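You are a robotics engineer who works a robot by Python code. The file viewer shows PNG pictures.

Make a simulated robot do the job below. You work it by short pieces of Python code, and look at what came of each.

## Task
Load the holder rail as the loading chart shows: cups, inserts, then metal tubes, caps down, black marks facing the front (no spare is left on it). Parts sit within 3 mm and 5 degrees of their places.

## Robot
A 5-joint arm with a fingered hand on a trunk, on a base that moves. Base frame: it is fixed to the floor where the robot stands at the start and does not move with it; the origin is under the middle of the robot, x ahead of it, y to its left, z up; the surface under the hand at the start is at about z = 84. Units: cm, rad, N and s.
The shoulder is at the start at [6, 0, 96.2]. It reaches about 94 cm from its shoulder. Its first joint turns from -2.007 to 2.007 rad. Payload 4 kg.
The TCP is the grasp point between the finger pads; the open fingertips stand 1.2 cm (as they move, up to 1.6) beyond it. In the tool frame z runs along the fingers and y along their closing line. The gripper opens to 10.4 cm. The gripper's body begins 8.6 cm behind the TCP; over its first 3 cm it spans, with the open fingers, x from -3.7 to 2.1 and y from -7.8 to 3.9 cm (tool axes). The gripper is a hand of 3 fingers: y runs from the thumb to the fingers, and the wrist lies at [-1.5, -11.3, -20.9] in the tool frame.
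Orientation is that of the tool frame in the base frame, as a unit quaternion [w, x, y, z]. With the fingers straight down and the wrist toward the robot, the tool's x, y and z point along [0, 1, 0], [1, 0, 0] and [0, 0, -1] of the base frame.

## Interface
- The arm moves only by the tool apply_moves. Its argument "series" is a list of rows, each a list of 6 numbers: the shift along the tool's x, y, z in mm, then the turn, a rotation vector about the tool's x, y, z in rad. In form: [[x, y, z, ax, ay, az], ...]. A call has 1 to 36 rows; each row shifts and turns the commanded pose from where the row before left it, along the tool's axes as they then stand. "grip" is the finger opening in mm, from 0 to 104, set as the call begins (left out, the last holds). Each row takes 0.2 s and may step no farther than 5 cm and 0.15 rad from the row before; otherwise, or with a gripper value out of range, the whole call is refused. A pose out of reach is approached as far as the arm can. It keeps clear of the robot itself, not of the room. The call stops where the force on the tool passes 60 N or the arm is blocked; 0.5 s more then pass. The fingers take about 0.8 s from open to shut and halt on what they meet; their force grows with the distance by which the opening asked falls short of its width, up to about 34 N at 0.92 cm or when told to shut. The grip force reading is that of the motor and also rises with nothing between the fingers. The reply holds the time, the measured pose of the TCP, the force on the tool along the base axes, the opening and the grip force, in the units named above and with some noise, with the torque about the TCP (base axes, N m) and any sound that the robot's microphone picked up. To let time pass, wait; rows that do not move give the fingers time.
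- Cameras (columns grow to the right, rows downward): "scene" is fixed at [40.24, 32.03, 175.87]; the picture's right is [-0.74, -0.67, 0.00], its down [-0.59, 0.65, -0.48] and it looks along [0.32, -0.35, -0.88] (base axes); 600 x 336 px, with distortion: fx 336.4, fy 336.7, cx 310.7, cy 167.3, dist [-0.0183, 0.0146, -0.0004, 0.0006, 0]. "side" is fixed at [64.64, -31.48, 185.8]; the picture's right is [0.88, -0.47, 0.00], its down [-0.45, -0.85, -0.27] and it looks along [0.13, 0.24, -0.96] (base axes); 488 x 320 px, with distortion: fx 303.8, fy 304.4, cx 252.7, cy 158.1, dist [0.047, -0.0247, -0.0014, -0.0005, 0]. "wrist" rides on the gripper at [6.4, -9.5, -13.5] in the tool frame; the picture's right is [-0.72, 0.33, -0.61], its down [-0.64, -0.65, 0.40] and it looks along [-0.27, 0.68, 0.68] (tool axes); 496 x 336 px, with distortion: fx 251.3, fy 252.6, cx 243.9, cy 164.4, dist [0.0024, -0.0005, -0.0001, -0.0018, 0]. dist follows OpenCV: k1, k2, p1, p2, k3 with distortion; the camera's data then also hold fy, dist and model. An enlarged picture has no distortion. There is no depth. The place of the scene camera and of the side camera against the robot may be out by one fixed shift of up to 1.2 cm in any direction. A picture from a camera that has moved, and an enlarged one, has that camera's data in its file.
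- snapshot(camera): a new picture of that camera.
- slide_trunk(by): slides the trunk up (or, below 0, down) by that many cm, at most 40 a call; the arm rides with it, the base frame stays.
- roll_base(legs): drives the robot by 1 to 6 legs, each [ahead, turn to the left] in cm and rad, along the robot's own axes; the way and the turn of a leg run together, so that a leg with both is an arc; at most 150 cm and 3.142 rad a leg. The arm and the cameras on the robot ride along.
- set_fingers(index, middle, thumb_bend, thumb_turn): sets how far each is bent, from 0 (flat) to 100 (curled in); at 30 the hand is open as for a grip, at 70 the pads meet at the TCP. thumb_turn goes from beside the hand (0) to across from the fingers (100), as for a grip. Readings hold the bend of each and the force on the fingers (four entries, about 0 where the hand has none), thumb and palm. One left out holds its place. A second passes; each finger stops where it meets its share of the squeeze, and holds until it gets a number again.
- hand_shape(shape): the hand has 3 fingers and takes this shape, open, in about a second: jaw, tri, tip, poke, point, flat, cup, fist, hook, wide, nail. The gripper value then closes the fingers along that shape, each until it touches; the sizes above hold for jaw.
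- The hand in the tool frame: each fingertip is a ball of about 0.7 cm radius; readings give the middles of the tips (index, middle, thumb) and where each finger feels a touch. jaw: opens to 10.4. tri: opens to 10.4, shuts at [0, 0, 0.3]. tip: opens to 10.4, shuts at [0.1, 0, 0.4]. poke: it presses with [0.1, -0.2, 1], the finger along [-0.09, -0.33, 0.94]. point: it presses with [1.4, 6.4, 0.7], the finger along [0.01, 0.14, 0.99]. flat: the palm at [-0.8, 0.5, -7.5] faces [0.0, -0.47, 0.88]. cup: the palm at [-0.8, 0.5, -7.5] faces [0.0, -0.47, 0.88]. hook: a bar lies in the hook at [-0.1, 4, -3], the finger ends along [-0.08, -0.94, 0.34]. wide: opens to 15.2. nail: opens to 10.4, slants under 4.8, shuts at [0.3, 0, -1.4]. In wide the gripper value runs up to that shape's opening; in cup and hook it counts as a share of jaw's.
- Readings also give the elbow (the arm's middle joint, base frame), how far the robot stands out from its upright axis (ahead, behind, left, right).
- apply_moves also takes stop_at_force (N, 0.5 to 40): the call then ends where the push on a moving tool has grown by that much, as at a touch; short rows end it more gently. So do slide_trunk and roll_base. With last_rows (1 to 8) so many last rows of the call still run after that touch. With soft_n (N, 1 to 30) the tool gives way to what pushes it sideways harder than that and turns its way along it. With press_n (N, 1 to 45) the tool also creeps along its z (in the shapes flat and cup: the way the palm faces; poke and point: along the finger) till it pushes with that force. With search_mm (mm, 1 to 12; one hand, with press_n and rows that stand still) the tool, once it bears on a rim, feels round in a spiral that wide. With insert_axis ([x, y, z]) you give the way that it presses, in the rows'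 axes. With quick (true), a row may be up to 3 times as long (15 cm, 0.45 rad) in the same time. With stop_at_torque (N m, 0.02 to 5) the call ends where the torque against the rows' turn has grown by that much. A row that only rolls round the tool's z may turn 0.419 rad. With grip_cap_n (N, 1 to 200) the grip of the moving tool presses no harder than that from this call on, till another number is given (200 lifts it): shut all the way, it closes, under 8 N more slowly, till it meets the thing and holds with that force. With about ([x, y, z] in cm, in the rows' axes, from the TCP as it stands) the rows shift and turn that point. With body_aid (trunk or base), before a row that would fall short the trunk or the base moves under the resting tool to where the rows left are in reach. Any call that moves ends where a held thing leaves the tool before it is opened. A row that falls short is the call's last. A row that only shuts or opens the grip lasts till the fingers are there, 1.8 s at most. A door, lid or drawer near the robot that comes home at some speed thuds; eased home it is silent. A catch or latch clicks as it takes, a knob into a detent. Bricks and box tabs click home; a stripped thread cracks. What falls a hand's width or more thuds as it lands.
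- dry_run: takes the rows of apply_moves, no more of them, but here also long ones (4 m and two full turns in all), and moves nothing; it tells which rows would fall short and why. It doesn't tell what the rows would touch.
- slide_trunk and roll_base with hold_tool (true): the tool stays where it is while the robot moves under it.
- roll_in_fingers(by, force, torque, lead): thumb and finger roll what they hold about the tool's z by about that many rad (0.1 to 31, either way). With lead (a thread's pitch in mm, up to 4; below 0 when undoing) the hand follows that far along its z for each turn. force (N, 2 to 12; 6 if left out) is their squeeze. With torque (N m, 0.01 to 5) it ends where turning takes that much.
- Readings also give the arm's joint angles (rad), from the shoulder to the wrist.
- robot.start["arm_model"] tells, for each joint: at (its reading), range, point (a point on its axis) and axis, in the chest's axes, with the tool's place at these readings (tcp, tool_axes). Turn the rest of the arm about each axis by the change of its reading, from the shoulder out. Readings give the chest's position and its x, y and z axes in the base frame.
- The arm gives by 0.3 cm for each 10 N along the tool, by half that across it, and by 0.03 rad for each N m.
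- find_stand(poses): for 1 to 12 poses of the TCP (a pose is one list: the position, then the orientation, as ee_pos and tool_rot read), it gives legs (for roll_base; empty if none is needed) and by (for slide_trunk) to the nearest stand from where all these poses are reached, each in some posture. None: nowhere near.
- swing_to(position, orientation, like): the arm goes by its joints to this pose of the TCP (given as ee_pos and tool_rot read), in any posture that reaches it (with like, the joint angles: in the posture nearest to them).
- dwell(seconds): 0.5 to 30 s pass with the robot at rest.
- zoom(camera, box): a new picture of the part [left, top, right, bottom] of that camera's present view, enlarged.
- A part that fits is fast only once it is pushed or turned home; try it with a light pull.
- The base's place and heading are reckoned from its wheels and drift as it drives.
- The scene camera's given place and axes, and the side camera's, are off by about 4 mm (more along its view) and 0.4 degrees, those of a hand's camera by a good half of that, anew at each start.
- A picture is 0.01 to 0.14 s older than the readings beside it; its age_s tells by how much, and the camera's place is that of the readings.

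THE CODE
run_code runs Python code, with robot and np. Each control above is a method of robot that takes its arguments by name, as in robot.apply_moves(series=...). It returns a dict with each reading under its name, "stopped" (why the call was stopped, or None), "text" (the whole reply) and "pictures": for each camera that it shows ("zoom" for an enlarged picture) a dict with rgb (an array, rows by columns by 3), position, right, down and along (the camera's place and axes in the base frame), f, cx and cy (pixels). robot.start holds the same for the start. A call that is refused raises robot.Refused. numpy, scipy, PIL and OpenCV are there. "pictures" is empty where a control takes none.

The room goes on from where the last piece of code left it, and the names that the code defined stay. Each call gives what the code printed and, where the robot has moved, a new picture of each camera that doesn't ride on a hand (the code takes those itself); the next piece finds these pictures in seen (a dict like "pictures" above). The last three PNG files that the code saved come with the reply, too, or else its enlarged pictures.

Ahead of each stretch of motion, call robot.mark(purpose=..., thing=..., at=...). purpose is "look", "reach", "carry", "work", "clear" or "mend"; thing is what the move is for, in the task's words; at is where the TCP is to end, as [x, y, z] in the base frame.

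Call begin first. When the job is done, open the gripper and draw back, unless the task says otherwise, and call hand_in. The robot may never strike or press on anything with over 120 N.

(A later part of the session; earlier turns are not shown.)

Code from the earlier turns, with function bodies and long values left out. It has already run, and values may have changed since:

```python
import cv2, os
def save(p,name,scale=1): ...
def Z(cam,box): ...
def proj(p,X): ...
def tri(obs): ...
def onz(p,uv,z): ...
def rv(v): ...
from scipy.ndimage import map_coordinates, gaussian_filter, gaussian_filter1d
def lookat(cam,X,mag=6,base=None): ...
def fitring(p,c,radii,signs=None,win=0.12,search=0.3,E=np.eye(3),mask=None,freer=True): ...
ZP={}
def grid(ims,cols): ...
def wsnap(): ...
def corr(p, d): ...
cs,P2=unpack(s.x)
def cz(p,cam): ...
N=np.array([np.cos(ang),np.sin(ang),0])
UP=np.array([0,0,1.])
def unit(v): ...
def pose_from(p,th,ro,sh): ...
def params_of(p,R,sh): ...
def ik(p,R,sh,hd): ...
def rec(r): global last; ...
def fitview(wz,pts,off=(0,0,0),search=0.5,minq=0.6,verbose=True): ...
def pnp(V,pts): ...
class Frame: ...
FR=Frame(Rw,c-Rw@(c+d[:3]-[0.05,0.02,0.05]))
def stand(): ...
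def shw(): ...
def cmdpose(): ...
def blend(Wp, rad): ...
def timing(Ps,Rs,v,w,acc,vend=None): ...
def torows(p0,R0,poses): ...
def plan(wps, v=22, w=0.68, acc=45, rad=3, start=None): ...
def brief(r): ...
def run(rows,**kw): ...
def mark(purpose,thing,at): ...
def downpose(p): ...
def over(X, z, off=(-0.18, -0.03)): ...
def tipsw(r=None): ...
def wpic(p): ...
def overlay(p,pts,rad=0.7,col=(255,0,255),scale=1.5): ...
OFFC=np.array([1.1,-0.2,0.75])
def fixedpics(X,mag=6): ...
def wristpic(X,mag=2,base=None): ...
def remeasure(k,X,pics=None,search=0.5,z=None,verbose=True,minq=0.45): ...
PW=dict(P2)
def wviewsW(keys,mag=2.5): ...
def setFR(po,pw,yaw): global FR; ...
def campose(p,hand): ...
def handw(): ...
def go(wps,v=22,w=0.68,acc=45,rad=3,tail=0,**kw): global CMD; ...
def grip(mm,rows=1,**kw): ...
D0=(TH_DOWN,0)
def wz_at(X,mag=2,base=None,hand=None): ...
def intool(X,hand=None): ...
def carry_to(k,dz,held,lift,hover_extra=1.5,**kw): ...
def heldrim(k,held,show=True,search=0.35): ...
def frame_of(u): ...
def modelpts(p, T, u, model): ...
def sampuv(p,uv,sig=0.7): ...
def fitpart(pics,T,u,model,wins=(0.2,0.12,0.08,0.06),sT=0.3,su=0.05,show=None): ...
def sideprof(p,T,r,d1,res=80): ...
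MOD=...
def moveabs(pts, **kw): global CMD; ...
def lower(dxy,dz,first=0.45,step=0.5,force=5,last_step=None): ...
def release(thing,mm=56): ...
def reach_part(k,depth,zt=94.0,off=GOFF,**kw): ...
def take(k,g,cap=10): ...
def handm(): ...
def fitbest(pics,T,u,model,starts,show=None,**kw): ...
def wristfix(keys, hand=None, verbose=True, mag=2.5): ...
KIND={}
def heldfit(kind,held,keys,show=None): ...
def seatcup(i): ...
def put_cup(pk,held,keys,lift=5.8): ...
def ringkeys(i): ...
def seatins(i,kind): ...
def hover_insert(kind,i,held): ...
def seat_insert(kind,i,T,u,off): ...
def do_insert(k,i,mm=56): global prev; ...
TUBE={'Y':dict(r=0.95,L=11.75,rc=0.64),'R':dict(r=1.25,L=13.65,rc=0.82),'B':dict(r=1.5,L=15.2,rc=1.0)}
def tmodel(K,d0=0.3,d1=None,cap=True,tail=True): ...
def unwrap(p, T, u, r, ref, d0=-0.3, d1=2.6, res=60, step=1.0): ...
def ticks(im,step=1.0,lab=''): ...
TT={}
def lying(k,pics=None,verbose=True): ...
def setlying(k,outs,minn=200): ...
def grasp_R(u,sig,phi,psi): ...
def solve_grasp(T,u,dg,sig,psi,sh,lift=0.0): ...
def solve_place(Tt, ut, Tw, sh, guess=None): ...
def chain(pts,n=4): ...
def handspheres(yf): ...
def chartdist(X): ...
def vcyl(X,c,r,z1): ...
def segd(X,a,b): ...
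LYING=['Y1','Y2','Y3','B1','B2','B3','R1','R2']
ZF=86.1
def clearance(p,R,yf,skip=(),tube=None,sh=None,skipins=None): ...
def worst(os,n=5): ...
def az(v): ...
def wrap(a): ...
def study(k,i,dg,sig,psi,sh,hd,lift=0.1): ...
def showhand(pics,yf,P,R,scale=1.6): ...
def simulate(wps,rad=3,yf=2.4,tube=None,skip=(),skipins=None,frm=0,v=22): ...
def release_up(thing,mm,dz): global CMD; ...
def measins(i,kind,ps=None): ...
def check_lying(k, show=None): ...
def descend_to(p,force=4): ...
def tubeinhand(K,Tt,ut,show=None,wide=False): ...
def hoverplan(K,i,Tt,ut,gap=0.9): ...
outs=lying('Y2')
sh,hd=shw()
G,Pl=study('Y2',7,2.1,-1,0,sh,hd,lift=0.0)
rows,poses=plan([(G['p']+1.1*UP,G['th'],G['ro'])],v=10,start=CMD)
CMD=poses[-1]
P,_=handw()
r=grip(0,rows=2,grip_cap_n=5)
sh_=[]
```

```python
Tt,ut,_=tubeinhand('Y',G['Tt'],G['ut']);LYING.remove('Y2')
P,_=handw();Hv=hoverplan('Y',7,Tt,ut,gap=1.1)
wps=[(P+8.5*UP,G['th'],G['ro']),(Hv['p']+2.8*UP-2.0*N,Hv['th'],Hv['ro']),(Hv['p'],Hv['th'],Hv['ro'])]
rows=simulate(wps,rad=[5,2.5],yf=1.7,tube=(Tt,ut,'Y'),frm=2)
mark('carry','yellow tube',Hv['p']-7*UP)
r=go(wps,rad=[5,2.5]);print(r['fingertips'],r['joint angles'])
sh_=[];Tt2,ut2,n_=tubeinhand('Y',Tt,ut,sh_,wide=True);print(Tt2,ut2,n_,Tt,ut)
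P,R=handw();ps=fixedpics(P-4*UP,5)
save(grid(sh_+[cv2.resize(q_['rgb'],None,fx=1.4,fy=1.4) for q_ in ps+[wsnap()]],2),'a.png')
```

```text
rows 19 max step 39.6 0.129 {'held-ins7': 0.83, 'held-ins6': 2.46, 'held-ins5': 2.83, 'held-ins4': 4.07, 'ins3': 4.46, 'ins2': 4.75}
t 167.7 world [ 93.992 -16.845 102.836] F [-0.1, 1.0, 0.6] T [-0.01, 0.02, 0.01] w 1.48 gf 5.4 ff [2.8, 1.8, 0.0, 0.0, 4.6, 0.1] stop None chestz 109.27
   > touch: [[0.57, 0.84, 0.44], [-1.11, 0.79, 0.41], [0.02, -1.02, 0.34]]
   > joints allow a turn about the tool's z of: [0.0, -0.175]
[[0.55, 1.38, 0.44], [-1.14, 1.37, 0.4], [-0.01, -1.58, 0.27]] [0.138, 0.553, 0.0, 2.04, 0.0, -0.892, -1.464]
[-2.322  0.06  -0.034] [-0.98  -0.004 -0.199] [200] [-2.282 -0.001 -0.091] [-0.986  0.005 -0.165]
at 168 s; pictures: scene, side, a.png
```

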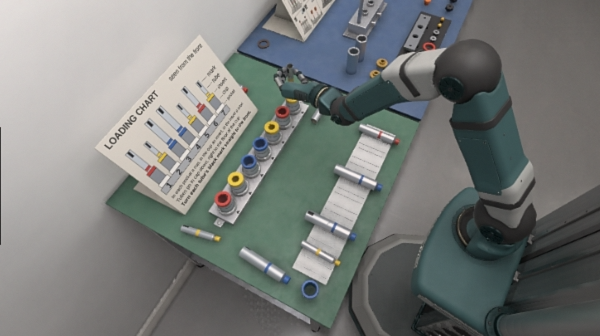

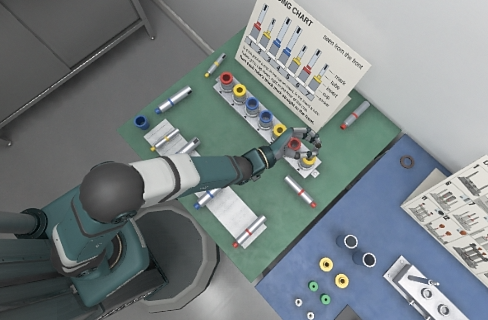

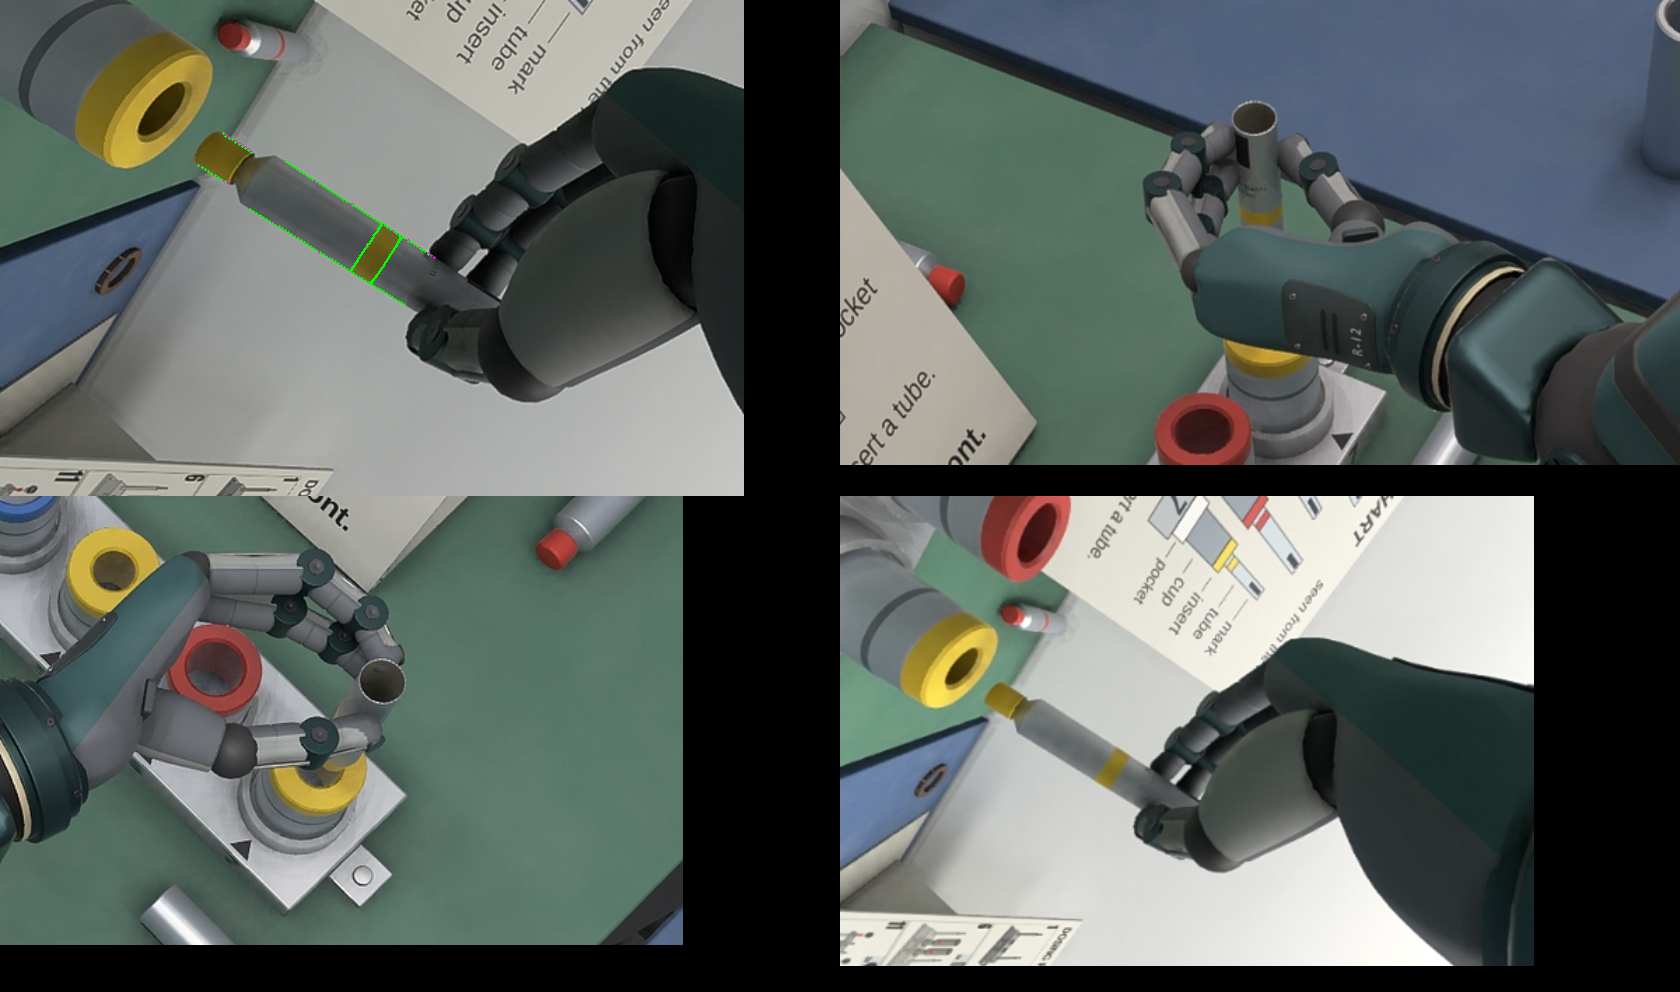

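```python
def wristfix2(keys,verbose=True):
    # wrist camera shift from the insert stacks (rings and flange outlines)
    hand=handw(); dm=FR.w(last['ee_pos'])-hand[0]-RB; base=campose(robot.start['pictures']['wrist'],hand); A=np.eye(3)/0.12**2; b=np.zeros(3);nv=0
    for k in keys:
        if k not in PW: continue
        u_,v_=proj(base,PW[k]); dist=(PW[k]-base['position'])@base['along']
        if not(dist>5 and 10<u_<486 and 10<v_<326): continue
        p=corr(wz_at(PW[k],float(np.clip(dist/7,1.5,5)),hand=hand),np.r_[dm,0,0,0]); e=unit(PW[k]-p['position']); e1,e2=frame_of(e)
        m=MOD[KIND[k]][:3]+[('ring',1.0,2.2,0,'near')]
        o=fitbest([p],PW[k],UP,m,[a*e1+b_*e2 for a,b_ in((0,0),(.15,0),(-.15,0),(0,.15),(0,-.15))],wins=(0.15,0.1,0.06,0.05),sT=0.15,su=0.002)
        if o is None: continue
        s_=o[0]-PW[k]
        if verbose: print('   ring',k,s_,o[2])
        if o[2][0]>130:
            Wm=(np.eye(3)-np.outer(e,e))/0.025**2+np.outer(e,e)/0.2**2; A+=Wm;b+=Wm@(-s_);nv+=1
    return dm+np.linalg.solve(A,b),nv
RB=np.array([0.03,0.1,-0.03])
def fitmulti(pm,T,u,wins=(0.15,0.1,0.07,0.05),sT=0.2,su=0.05,show=None):
    # like fitpart, with a model for each picture
    global modelpts
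    mp=modelpts; d={id(p):m for p,m in pm}
    modelpts=lambda p,T,u,model:mp(p,T,u,d[id(p)])
    try: return fitpart([p for p,m in pm],T,u,None,wins=wins,sT=sT,su=su,show=show)
    finally: modelpts=mp
def heldtube(K,i,Tt,ut,show=None):
    P,R=handw(); d,nv=wristfix2(['i%d'%j for j in(i,i-1,i+1,i-2,i+2)]); r=TUBE[K]['r'];L=TUBE[K]['L']
    T=P+R@Tt+d;u=R@ut; pw=corr(wz_at(T-6*u,1.35),np.r_[d,0,0,0]); mw=tmodel(K,d0=3.5,tail=False)
    T,u,nw=fitpart([pw],T,u,mw,wins=(0.15,0.1,0.06,0.05),su=0.05,sT=0.15)
    ps=fixedpics(T-2*u); mf=[('ring',0,r-0.01,0,'all'),('sil',0.2,L-2.2,r),('ring',L-6.88,r,0,'near'),('ring',L-6.08,r,0,'near')]
    obs=[]
    for p in ps:
        try:
            c,rr,q=fitring(p,T,[r-0.05,r+0.01],signs=[1,-1],search=0.4,win=0.08); print('   tail',c,rr,round(q,2))
            if q>0.45: obs.append((p,proj(p,c)))
        except Exception: pass
    T1=T
    if len(obs)==2: T1,e=tri(obs);print('   tail tri',T1,round(e,3))
    elif len(obs)==1: T1=onz(obs[0][0],obs[0][1],T[2])
    B=T-L*u; u1=unit(T1-B)
    T2,u2,n2=fitmulti([(pw,mw)]+[(o[0],mf) for o in obs],T1,u1,show=show)
    print('  camshift',d,nv,'\n  wrist',T,u,nw,'cap off',B-PW['i%d'%i],'\n  all',T2,u2,n2,'cap off',T2-L*u2-PW['i%d'%i])
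    return T2,u2,d
sh_=[];T,u,d=heldtube('Y',7,Tt2,ut2,sh_);save(grid(sh_,2),'a.png')
```

```text
ring i7 [-0.219  0.05  -0.093] [229]
   ring i6 [-0.115  0.068 -0.156] [181]
   tail [ 94.254 -17.087 105.289] [0.871 0.996] 0.99
   tail [ 94.327 -17.253 105.289] [0.88  0.978] 1.0
   tail tri [ 94.395 -17.219 105.097] 0.001
  camshift [-0.007 -0.116  0.33 ] 2 
  wrist [ 94.433 -17.164 105.289] [-0.029  0.014  0.999] [200] cap off [ 0.441 -0.264  1.465] 
  all [ 94.343 -17.192 105.271] [-0.024  0.009  1.   ] [200, 209, 216] cap off [ 0.291 -0.24   1.445]
at 168 s; pictures: a.png
```

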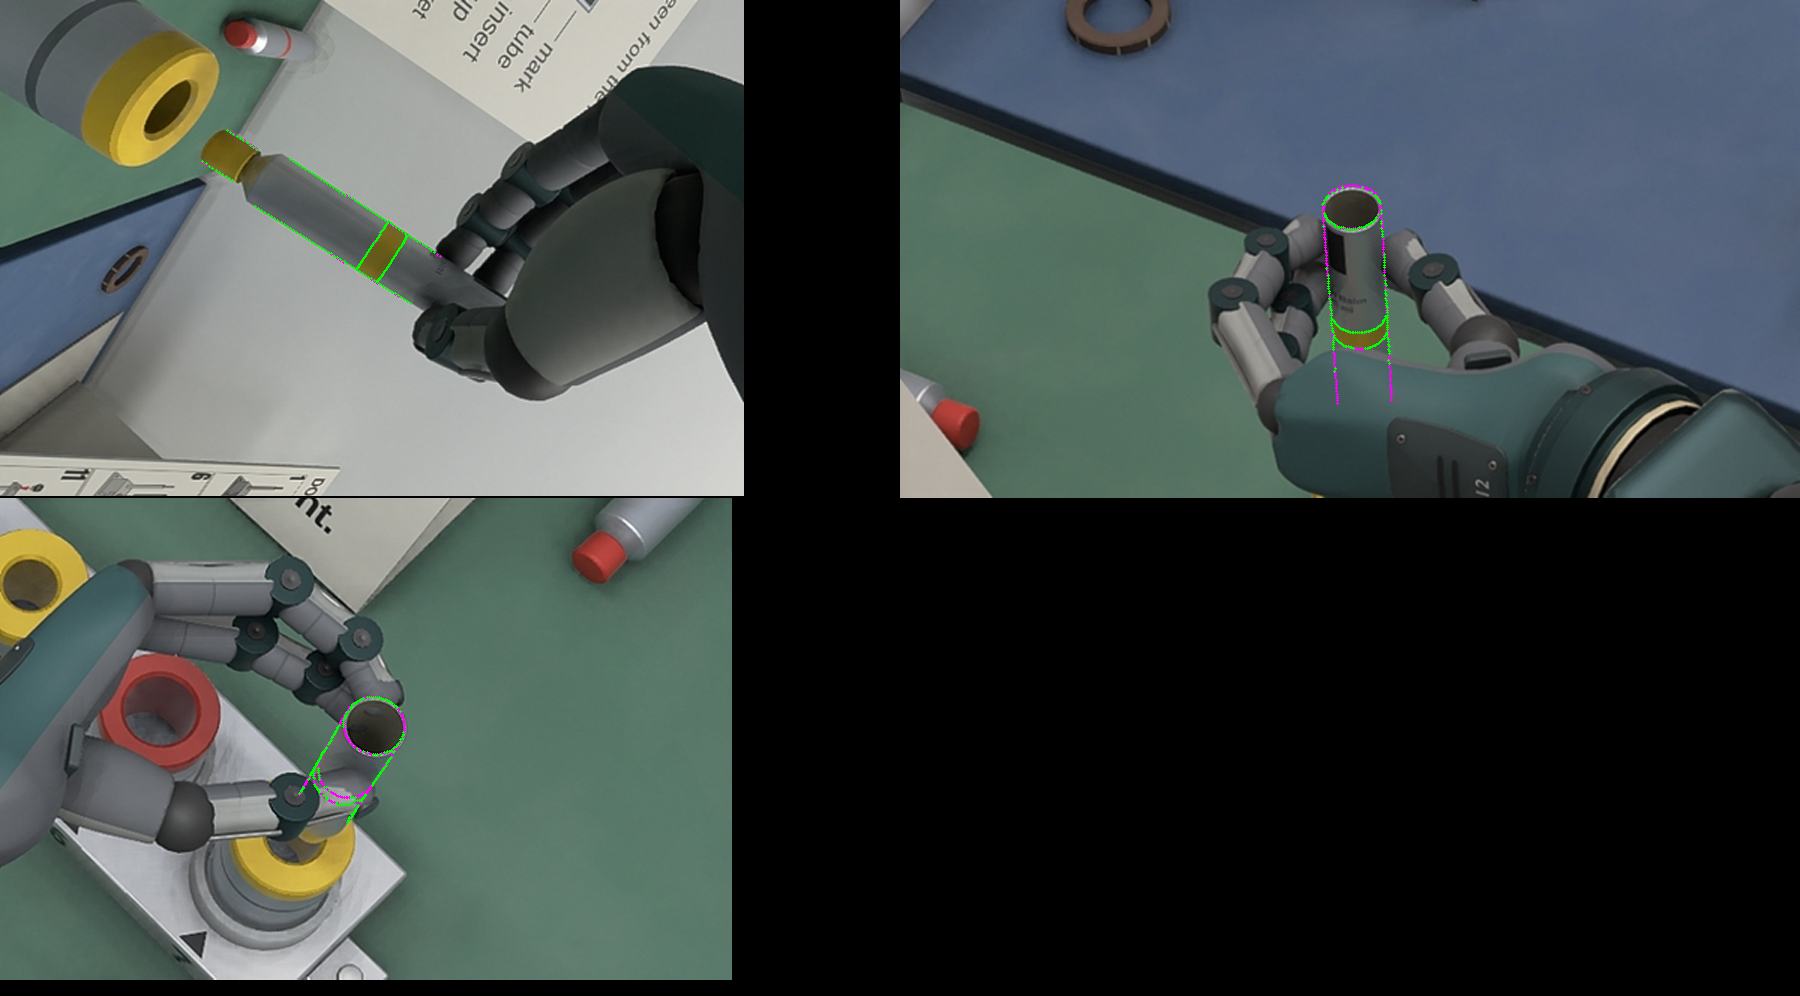

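```python
T=T-0.15*u;TUBE['Y']['L']=11.6
def insert_tube(K,i,T,u,force=3.5,zend=85.9):
    global CMD
    P,R=handw();Tt=R.T@(T-P);ut=R.T@u;L=TUBE[K]['L'];sh,hd=shw();th,ro,_=params_of(P,R,sh)
    c=0.6*PW['i%d'%i][:2]+0.4*PW['p%d'%i][:2]; zb=(T-L*u)[2]
    zs=np.r_[zb-0.25,np.linspace(zb-0.7,zend,int(np.ceil((zb-0.7-zend)/0.5))+1)]
    poses=[]
    for j,z in enumerate(zs):
        o=solve_place(Tt,ut,np.r_[c,z+L],sh,(th,ro))
        if j==0: o['p']=0.6*o['p']+0.4*(P-0.25*UP);o['th']=0.6*o['th']+0.4*th;o['ro']=0.6*o['ro']+0.4*ro
        po=FR.o(o['p']);poses.append((po,pose_from(po,o['th'],o['ro'],stand()[0])))
    print(worst([clearance(FR.w(a),FR.R.T@b,TUBE[K]['r']+0.9,sh=sh) for a,b in poses],4))
    z0=last['ee_pos'][2]
    r=run(torows(*CMD,poses),stop_at_force=force); CMD=cmdpose() if r['stopped'] else poses[-1]
    print('cap end z about',zb+r['ee_pos'][2]-z0); return Tt,ut
def tailpos(K,i,X=None,ps=None,search=0.3):
    r=TUBE[K]['r'];X=np.r_[PW['i%d'%i][:2],ZF+TUBE[K]['L']] if X is None else X; ps=ps or fixedpics(X-1.5*UP);obs=[]
    for p in ps:
        try:
            c,rr,q=fitring(p,X,[r-0.07,r+0.03],signs=[1,-1],search=search,win=0.08)
            if q>0.45: obs.append((p,proj(p,c),c))
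        except Exception: pass
    if len(obs)==2: return tri([o[:2] for o in obs])[0],2,ps
    return (obs[0][2],1,ps) if obs else (X,0,ps)
Tt,ut=insert_tube('Y',7,T,u)
X,n_,ps=tailpos('Y',7);print(X,n_,X-PW['p7'])
save(grid([cv2.resize(q_['rgb'],None,fx=1.4,fy=1.4) for q_ in ps+[wz_at(PW['i7']+2*UP,1.6)]],2),'a.png')
```

```text
{'ins6': 1.51, 'ins7': 1.53, 'ins5': 3.41, 'table': 5.24}
t 171.6 world [ 94.001 -16.545  95.496] F [-0.6, -0.4, -0.2] T [0.0, 0.0, 0.0] w 1.46 gf 5.1 ff [2.9, 1.3, 0.0, 0.0, 4.2, 0.1] stop stopped in row 16: the force on the tool changed by as much as was asked; the commanded pose now lies on the row's line, as far along as the tool got chestz 109.26
   > touch: [[0.62, 0.75, 0.24], [-1.15, 0.82, 0.46], [-0.1, -1.02, 0.3]]
   > joints allow a turn about the tool's z of: [0.0, -0.349]
   > stopped in row 16: the force on the tool changed by as much as was asked; the commanded pose now lies on the row's line, as far along as the tool got
cap end z about 86.18504048387301
[ 94.311 -17.054  98.187] 2 [ 0.074 -0.025 10.953]
at 172 s; pictures: scene, side, a.png
```

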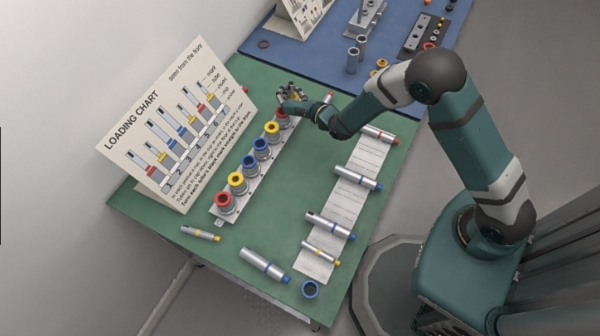

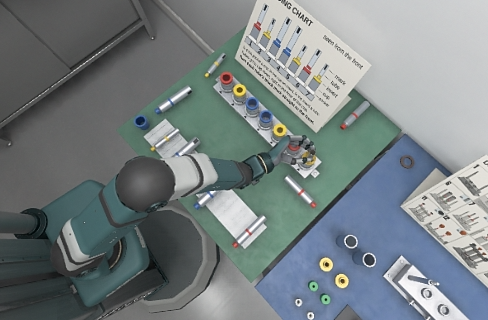

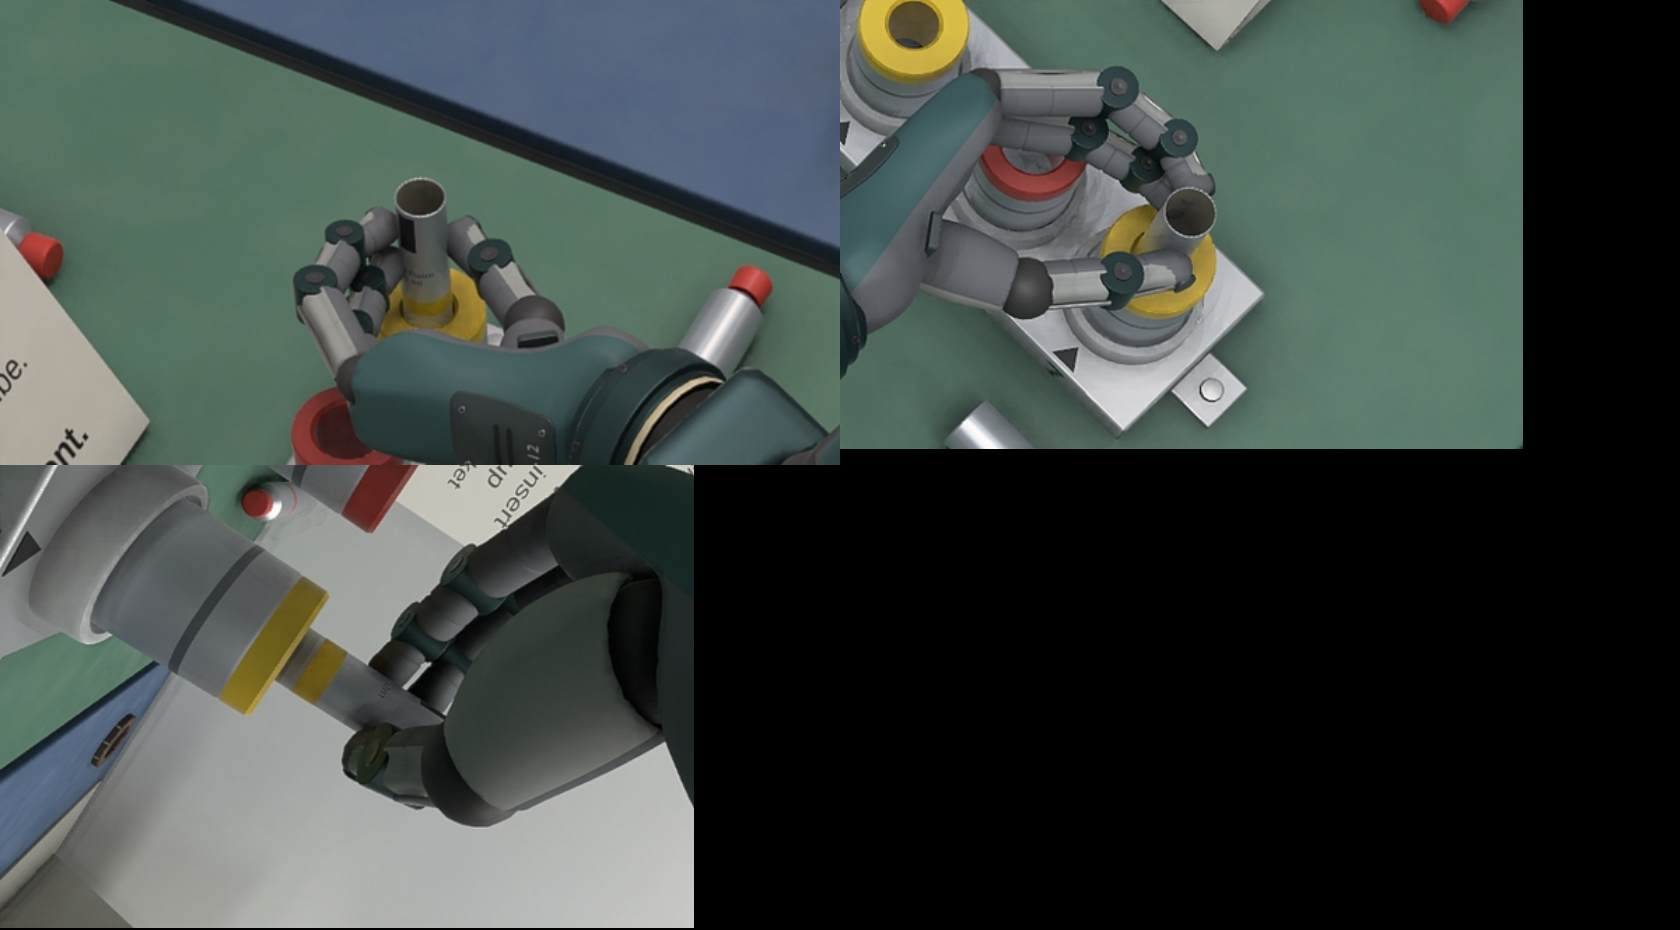

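```python
ims=[]
for k,cam in (('cC','side'),('cC','scene'),('cA','side'),('cA','scene'),('cG','side'),('cB','scene')):
    ims.append(sideprof(cz(ZP[k][cam],cam),P2[k],-1.9,6))
save(grid(ims,6),'a.png',1.5)
save(Z('side',[245,5,326,58]),'b.png',2)
```

```text
at 172 s; pictures: a.png, b.png
```

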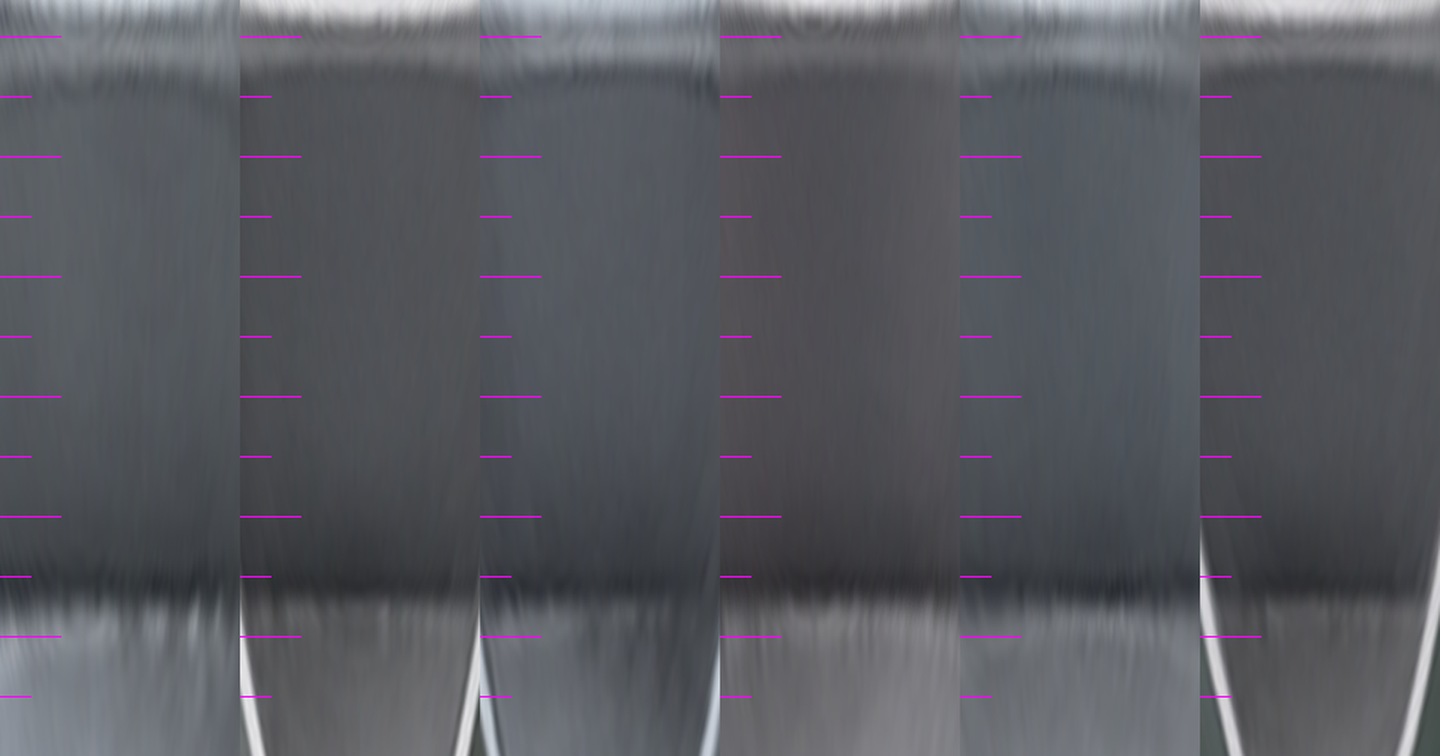

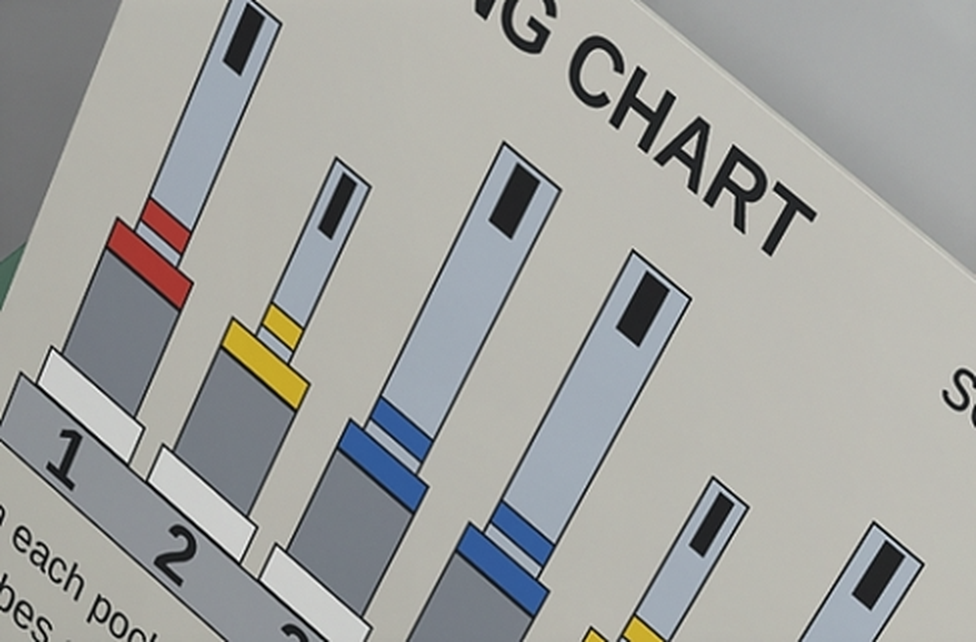

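```python
ZF=86.45
sh,hd=shw();P,R=handw();th,ro,_=params_of(P,R,sh)
top=np.r_[PW['i7'][:2],98.1];PLACED={7:'Y'}
hv=over(top,top[2]+2.3,(0.1,0))
wps=[(P+3.0*UP,th+0.12,ro*0.88),(hv,*D0)]
simulate(wps,rad=2,yf=2.75)
mark('clear','yellow tube',hv)
rows,poses=plan(wps,rad=2,start=CMD);run([[0]*6]+rows,grip=40);CMD=poses[-1]
X,n_,ps=tailpos('Y',7);print(X,n_,X-PW['p7'])
r=rec(robot.hand_shape(shape='tip'));print(r['text'])
save(grid([cv2.resize(q_['rgb'],None,fx=1.4,fy=1.4) for q_ in fixedpics(hv+2*UP,4)+[wsnap()]],2),'a.png')
```

```text
rows 16 max step 12.9 0.131 {'tube7': 0.71, 'ins6': 2.14, 'ins7': 2.22, 'ins5': 3.78, 'table': 5.95, 'B3': 7.94}
t 176.2 world [ 94.344 -17.184 100.266] F [-1.0, 0.6, 0.7] T [0.01, 0.04, 0.0] w 3.95 gf 0.0 ff [0.0, 0.0, 0.0, 0.0, 0.0, 0.1] stop None chestz 109.26
   > joints allow a turn about the tool's z of: [0.0, 0.0]
[ 94.254 -17.083  98.05 ] 1 [ 0.017 -0.054 10.815]
clock: 177.1
ee_pos: [94.02, -18.52, 100.36]
tool_rot: [0.0, 0.735, 0.678, -0.001]
contact_force: [-0.2, 0.2, -0.3]
ft_torque: [0.01, -0.01, -0.01]
grip_width: 10.01
grip_force: 0.1
shape: tip
bend: [33.0, 91.0, 30.0, 97.0]
finger forces: [0.1, 0.1, 0.0, 0.0, 0.0, 0.0]
fingertips: [[0.07, 5.42, 0.46], [-0.89, -0.34, -4.35], [-0.03, -5.91, 0.19]]
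joint angles: [0.216, 0.595, 0.0, 1.482, 0.0, 0.421, -0.002]
elbow: [50.18, -16.23, 135.15]
trunk travel left (down, up): [-60.5, 38.5]
robot x, y, heading: [21.94, -15.54, 0.132]
stands out: [77.3, 28.6, 32.6, 32.6]
chest position: [21.99, -15.31, 109.26]
chest axes: [[0.991, 0.1338, 0.0], [-0.1338, 0.991, 0.0], [0.0, 0.0, 1.0]]
at 177 s; pictures: scene, side, a.png
```

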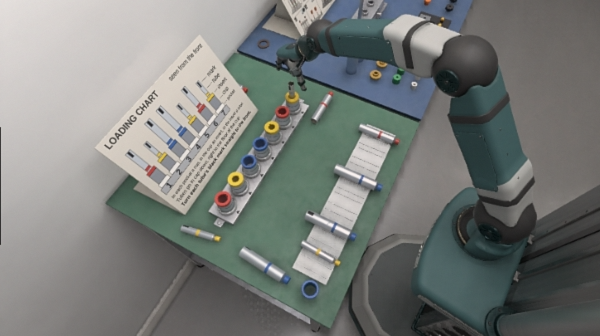

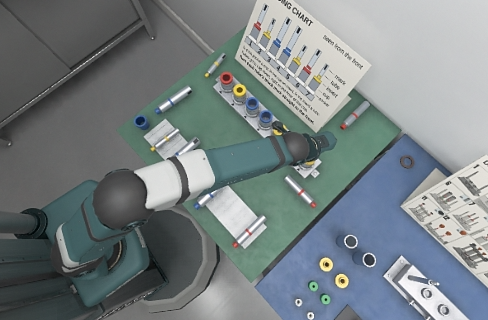

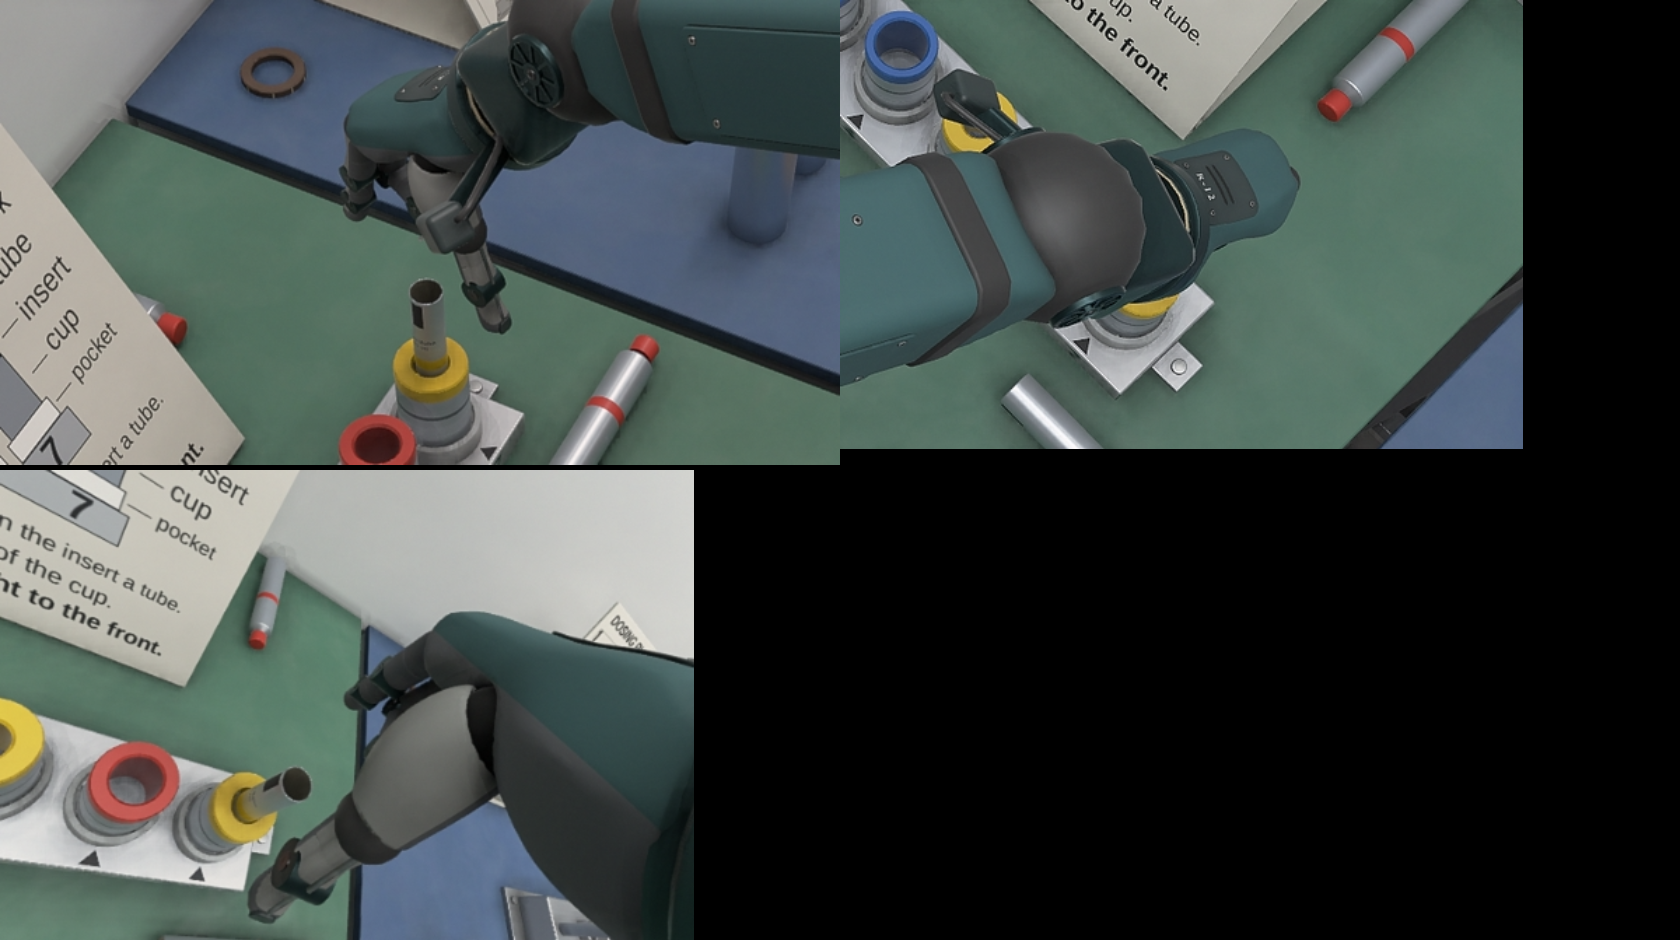

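```python
def markone(p,K,X,lab='',ims=None):
    r=TUBE[K]['r'];L=TUBE[K]['L']
    c,rr,q=fitring(p,X,[r-0.06,r+0.02],signs=[1,-1],search=0.3,win=0.08)
    m=[('ring',0,r-0.06,0,'near'),('ring',0,r+0.01,0,'far'),('sil',0.15,L-6.9,r)]
    T,u,n_=fitpart([p],c,UP,m,wins=(0.08,0.05,0.04),sT=0.05,su=0.012)
    im,vis=unwrap(p,T,u,r,-N,d0=-0.3,d1=2.8,res=40,step=0.5)
    g=im.astype(float).mean(2); inn=g[int(0.85*40):int(1.95*40)].mean(0); ref=g[int(2.55*40):int(2.95*40)].mean(0)
    ratio=gaussian_filter1d(inn/(ref+1),1.5); th=np.arange(-180,180,0.5); ok=vis>0.2
    dark=(ratio<0.62)&ok; out=None
    if dark.sum()>8:
        sh_=int(np.argmin(vis)); dk=np.roll(dark,-sh_);okr=np.roll(ok,-sh_);rt=np.roll(gaussian_filter1d(inn,1.0),-sh_);tr=np.roll(th,-sh_);vs=np.roll(vis,-sh_)
        idx=np.where(dk)[0]; segs=np.split(idx,np.where(np.diff(idx)>3)[0]+1); sg=max(segs,key=len); a,b=sg[0],sg[-1]; dv=np.gradient(rt); e=[]
        for j,sgn in ((a,-1),(b,1)):
            if okr[max(j-6,0)] and okr[min(j+6,719)]:
                w=np.arange(max(j-9,0),min(j+10,720)); v=np.maximum(sgn*dv[w],0)**2; jj=(w*v).sum()/v.sum()
                e.append((wrap(tr[0]+jj*0.5),sgn,vs[j]))
        cs_=[wrap(t-sgn*MW/2) for t,sgn,v in e]
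        if e: out=(float(wrap(cs_[0]+np.average(wrap(np.array(cs_)-cs_[0]),weights=[v**2 for _,_,v in e]))),[(round(float(t),1),s,round(float(v),2)) for t,s,v in e])
    if ims is not None: ims.append(ticks(im,0.5,lab))
    print('  ',lab,'tail',T,u,round(q,2),n_,'mark',out)
    return out,q,T
MW=45
def markaz(K,i,cams=('scene','side','wrist'),name='a.png'):
    X=np.r_[PW['i%d'%i][:2],ZF+TUBE[K]['L']];ims=[];res={}
    for c in cams:
        if c=='wrist':
            dm=FR.w(last['ee_pos'])-handw()[0]-RB; b=campose(robot.start['pictures']['wrist'],handw()); dist=(X-b['position'])@b['along']; u_,v_=proj(b,X)
            if not(dist>5 and 10<u_<486 and 10<v_<326): continue
            p=corr(wz_at(X-1.5*UP,float(np.clip(dist/4.5,2,6))),np.r_[dm,0,0,0])
        else: p=cz(lookat(c,X-1.5*UP-OFFC,6),c)
        try: o,q,T=markone(p,K,X,'%s %d'%(c,i),ims)
        except Exception as ex: print('  ',c,'failed');continue
        if o and q>0.4: res[c]=o[0]
    if ims and name: save(grid(ims,1),name,1.5)
    return res
print(markaz('Y',7))
print(wristfix2(['i7','i6','i5']))
```

```text
scene 7 tail [ 94.272 -17.09   98.065] [0.    0.003 1.   ] 0.95 [114] mark (-98.30243400930797, [(-119.5, -1, 0.48), (-76.1, 1, 0.95)])
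   side 7 tail [ 96.173 -18.87   98.052] [-0.002  0.004  1.   ] 0.14 [56] mark (21.613730937811084, [(-1.9, -1, 0.99), (45.7, 1, 0.79)])
   wrist 7 tail [ 94.146 -17.088  98.018] [ 0.002 -0.005  1.   ] 0.99 [105] mark (-98.7427144725541, [(-122.2, -1, 0.31), (-76.1, 1, 0.91)])
{'scene': -98.30243400930797, 'wrist': -98.7427144725541}
   ring i7 [-0.14   0.041  0.042] [169]
   ring i6 [-0.104  0.027  0.004] [208]
(array([ 0.084, -0.157, -0.081]), 2)
at 177 s; pictures: a.png
```

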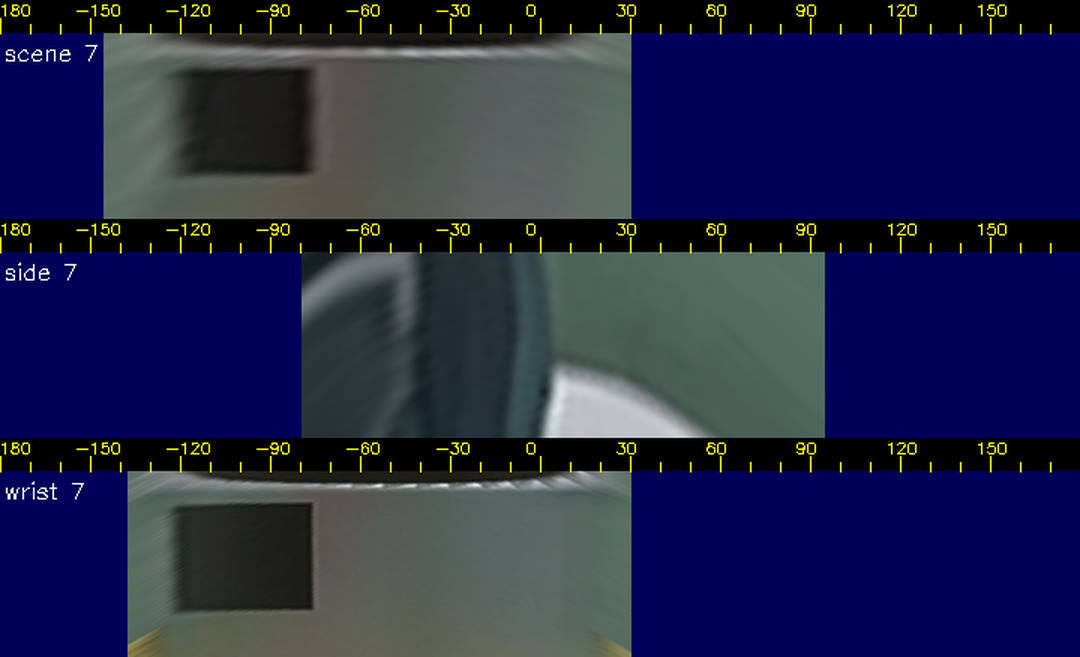

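```python
d,_=wristfix2(['i7','i6','i5'],verbose=False)
tg=over(np.array([94.26,-17.07,0]),98.05-0.85,(0.04,-0.05))-d*0.8
mark('reach','yellow tube',tg)
go([(tg,*D0)],v=8,grip=30);print(last['fingertips'])
mark('work','black mark of the yellow tube',tg)
r=rec(robot.roll_in_fingers(by=-1.5,force=3));print(r['text'])
print(markaz('Y',7,('scene','wrist')))
save(grid([cv2.resize(q_['rgb'],None,fx=1.4,fy=1.4) for q_ in fixedpics(tg,6)[:1]+[wz_at(tg,2.5)]],2),'b.png')
```

```text
t 178.2 world [ 94.223 -16.974  97.246] F [-0.3, 0.4, 0.3] T [0.02, -0.01, -0.03] w 3.78 gf 0.2 ff [0.0, 0.1, 0.0, 0.1, 0.0, 0.0] stop None chestz 109.27
   > joints allow a turn about the tool's z of: [0.0, 0.0]
[[0.02, 2.42, 0.44], [-0.88, -0.41, -4.7], [0.04, -2.7, 0.3]]
clock: 189.4
ee_pos: [93.9, -18.31, 97.36]
tool_rot: [-0.002, 0.735, 0.678, -0.002]
contact_force: [-0.1, 0.1, 0.3]
mean force: [0.02, 0.05, 0.05]
ft_torque: [0.0, 0.03, -0.03]
grip_width: 2.32
grip_force: 0.0
shape: tip
bend: [61.0, 92.0, 59.0, 100.0]
finger forces: [0.0, 0.0, 0.0, 0.0, 0.0, 0.1]
fingertips: [[0.07, 1.68, 0.39], [-0.9, -0.23, -4.57], [0.0, -2.18, 0.28]]
joint angles: [0.215, 0.63, 0.0, 1.517, 0.0, 0.353, 0.0]
elbow: [50.72, -16.31, 134.3]
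trunk travel left (down, up): [-60.5, 38.5]
robot x, y, heading: [21.94, -15.54, 0.132]
stands out: [75.4, 28.6, 32.6, 32.6]
chest position: [21.99, -15.31, 109.26]
chest axes: [[0.991, 0.1338, -0.0001], [-0.1338, 0.991, 0.0], [0.0, 0.0, 1.0]]
fingers rolled: -1.518
strokes: 4
   scene 7 tail [ 94.183 -17.037  98.065] [ 0.002 -0.001  1.   ] 0.56 [130] mark None
   wrist 7 tail [ 94.087 -17.017  98.039] [ 0.007 -0.005  1.   ] 0.98 [109] mark None
{}
at 189 s; pictures: scene, side, a.png, b.png
```

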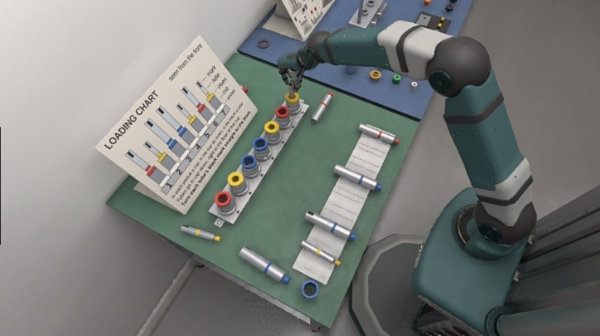

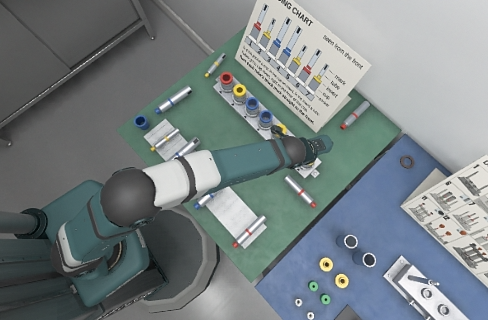

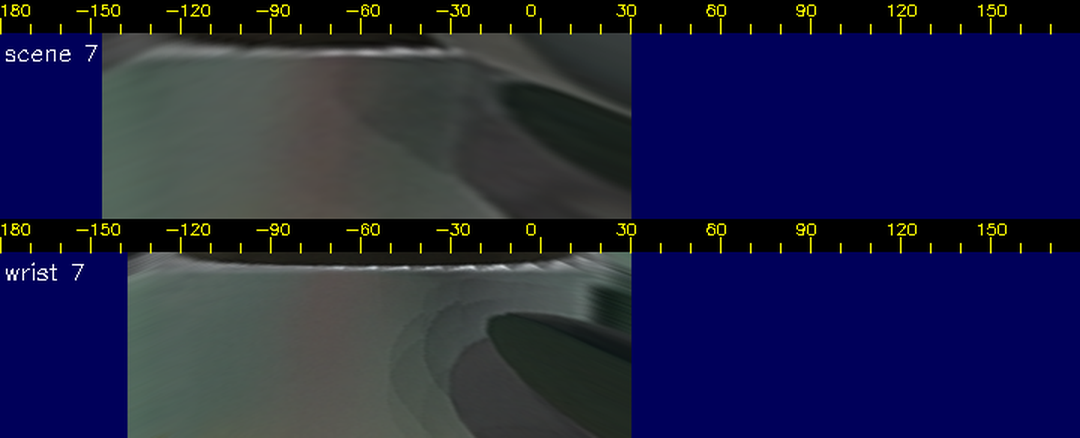

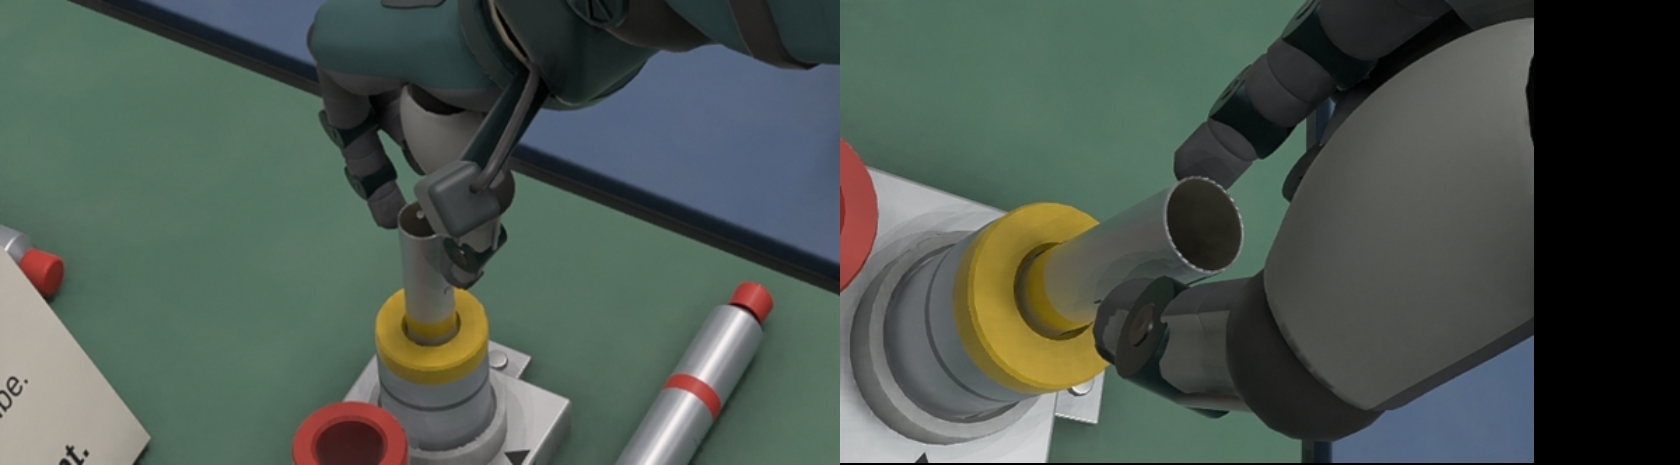

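```python
def tubefit(p,K,X):
    r=TUBE[K]['r'];L=TUBE[K]['L']
    c,rr,q=fitring(p,X,[r-0.06,r+0.02],signs=[1,-1],search=0.3,win=0.08)
    m=[('ring',0,r-0.06,0,'near'),('ring',0,r+0.01,0,'far'),('sil',0.15,L-5.9,r),('ring',L-6.88,r,0,'near')]
    T,u,n_=fitpart([p],c,UP,m,wins=(0.08,0.05,0.04),sT=0.05,su=0.012); return T,u,q
def tubepic(c,K,i,dz=2.0):
    X=np.r_[PW['i%d'%i][:2],ZF+TUBE[K]['L']]
    if c=='wrist':
        dm=FR.w(last['ee_pos'])-handw()[0]-RB; b=campose(robot.start['pictures']['wrist'],handw()); dist=(X-b['position'])@b['along']
        return corr(wz_at(X-dz*UP,float(np.clip(dist/4.5,2,6))),np.r_[dm,0,0,0]),X
    return cz(lookat(c,X-dz*UP-OFFC,6),c),X
def stretch(im,g=1.8): return np.clip(im.astype(float)*g,0,255).astype(np.uint8)
ims=[]
for c in ('wrist','scene'):
    p,X=tubepic(c,'Y',7);T,u,q=tubefit(p,'Y',X);print(T,u,q);ims.append(ticks(stretch(unwrap(p,T,u,0.95,-N,d1=5,res=50,step=0.25)[0]),0.25,c))
o=lying('Y1',verbose=False)[1];p=fixedpics(TT['Y1']['T']-3*TT['Y1']['u'])[1]
ims.append(ticks(unwrap(p,o[0],o[1],0.95,rv(o[1]*np.radians(46))@UP,d1=5,res=50,step=0.25)[0],0.25,'Y1 ref'))
save(grid(ims,1),'a.png')
```

```text
[ 94.089 -17.017  98.039] [ 0.004 -0.003  1.   ] 0.9756944444444444
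[ 94.169 -17.022  98.062] [ 0.006 -0.006  1.   ] 0.5659722222222222
at 189 s; pictures: a.png
```

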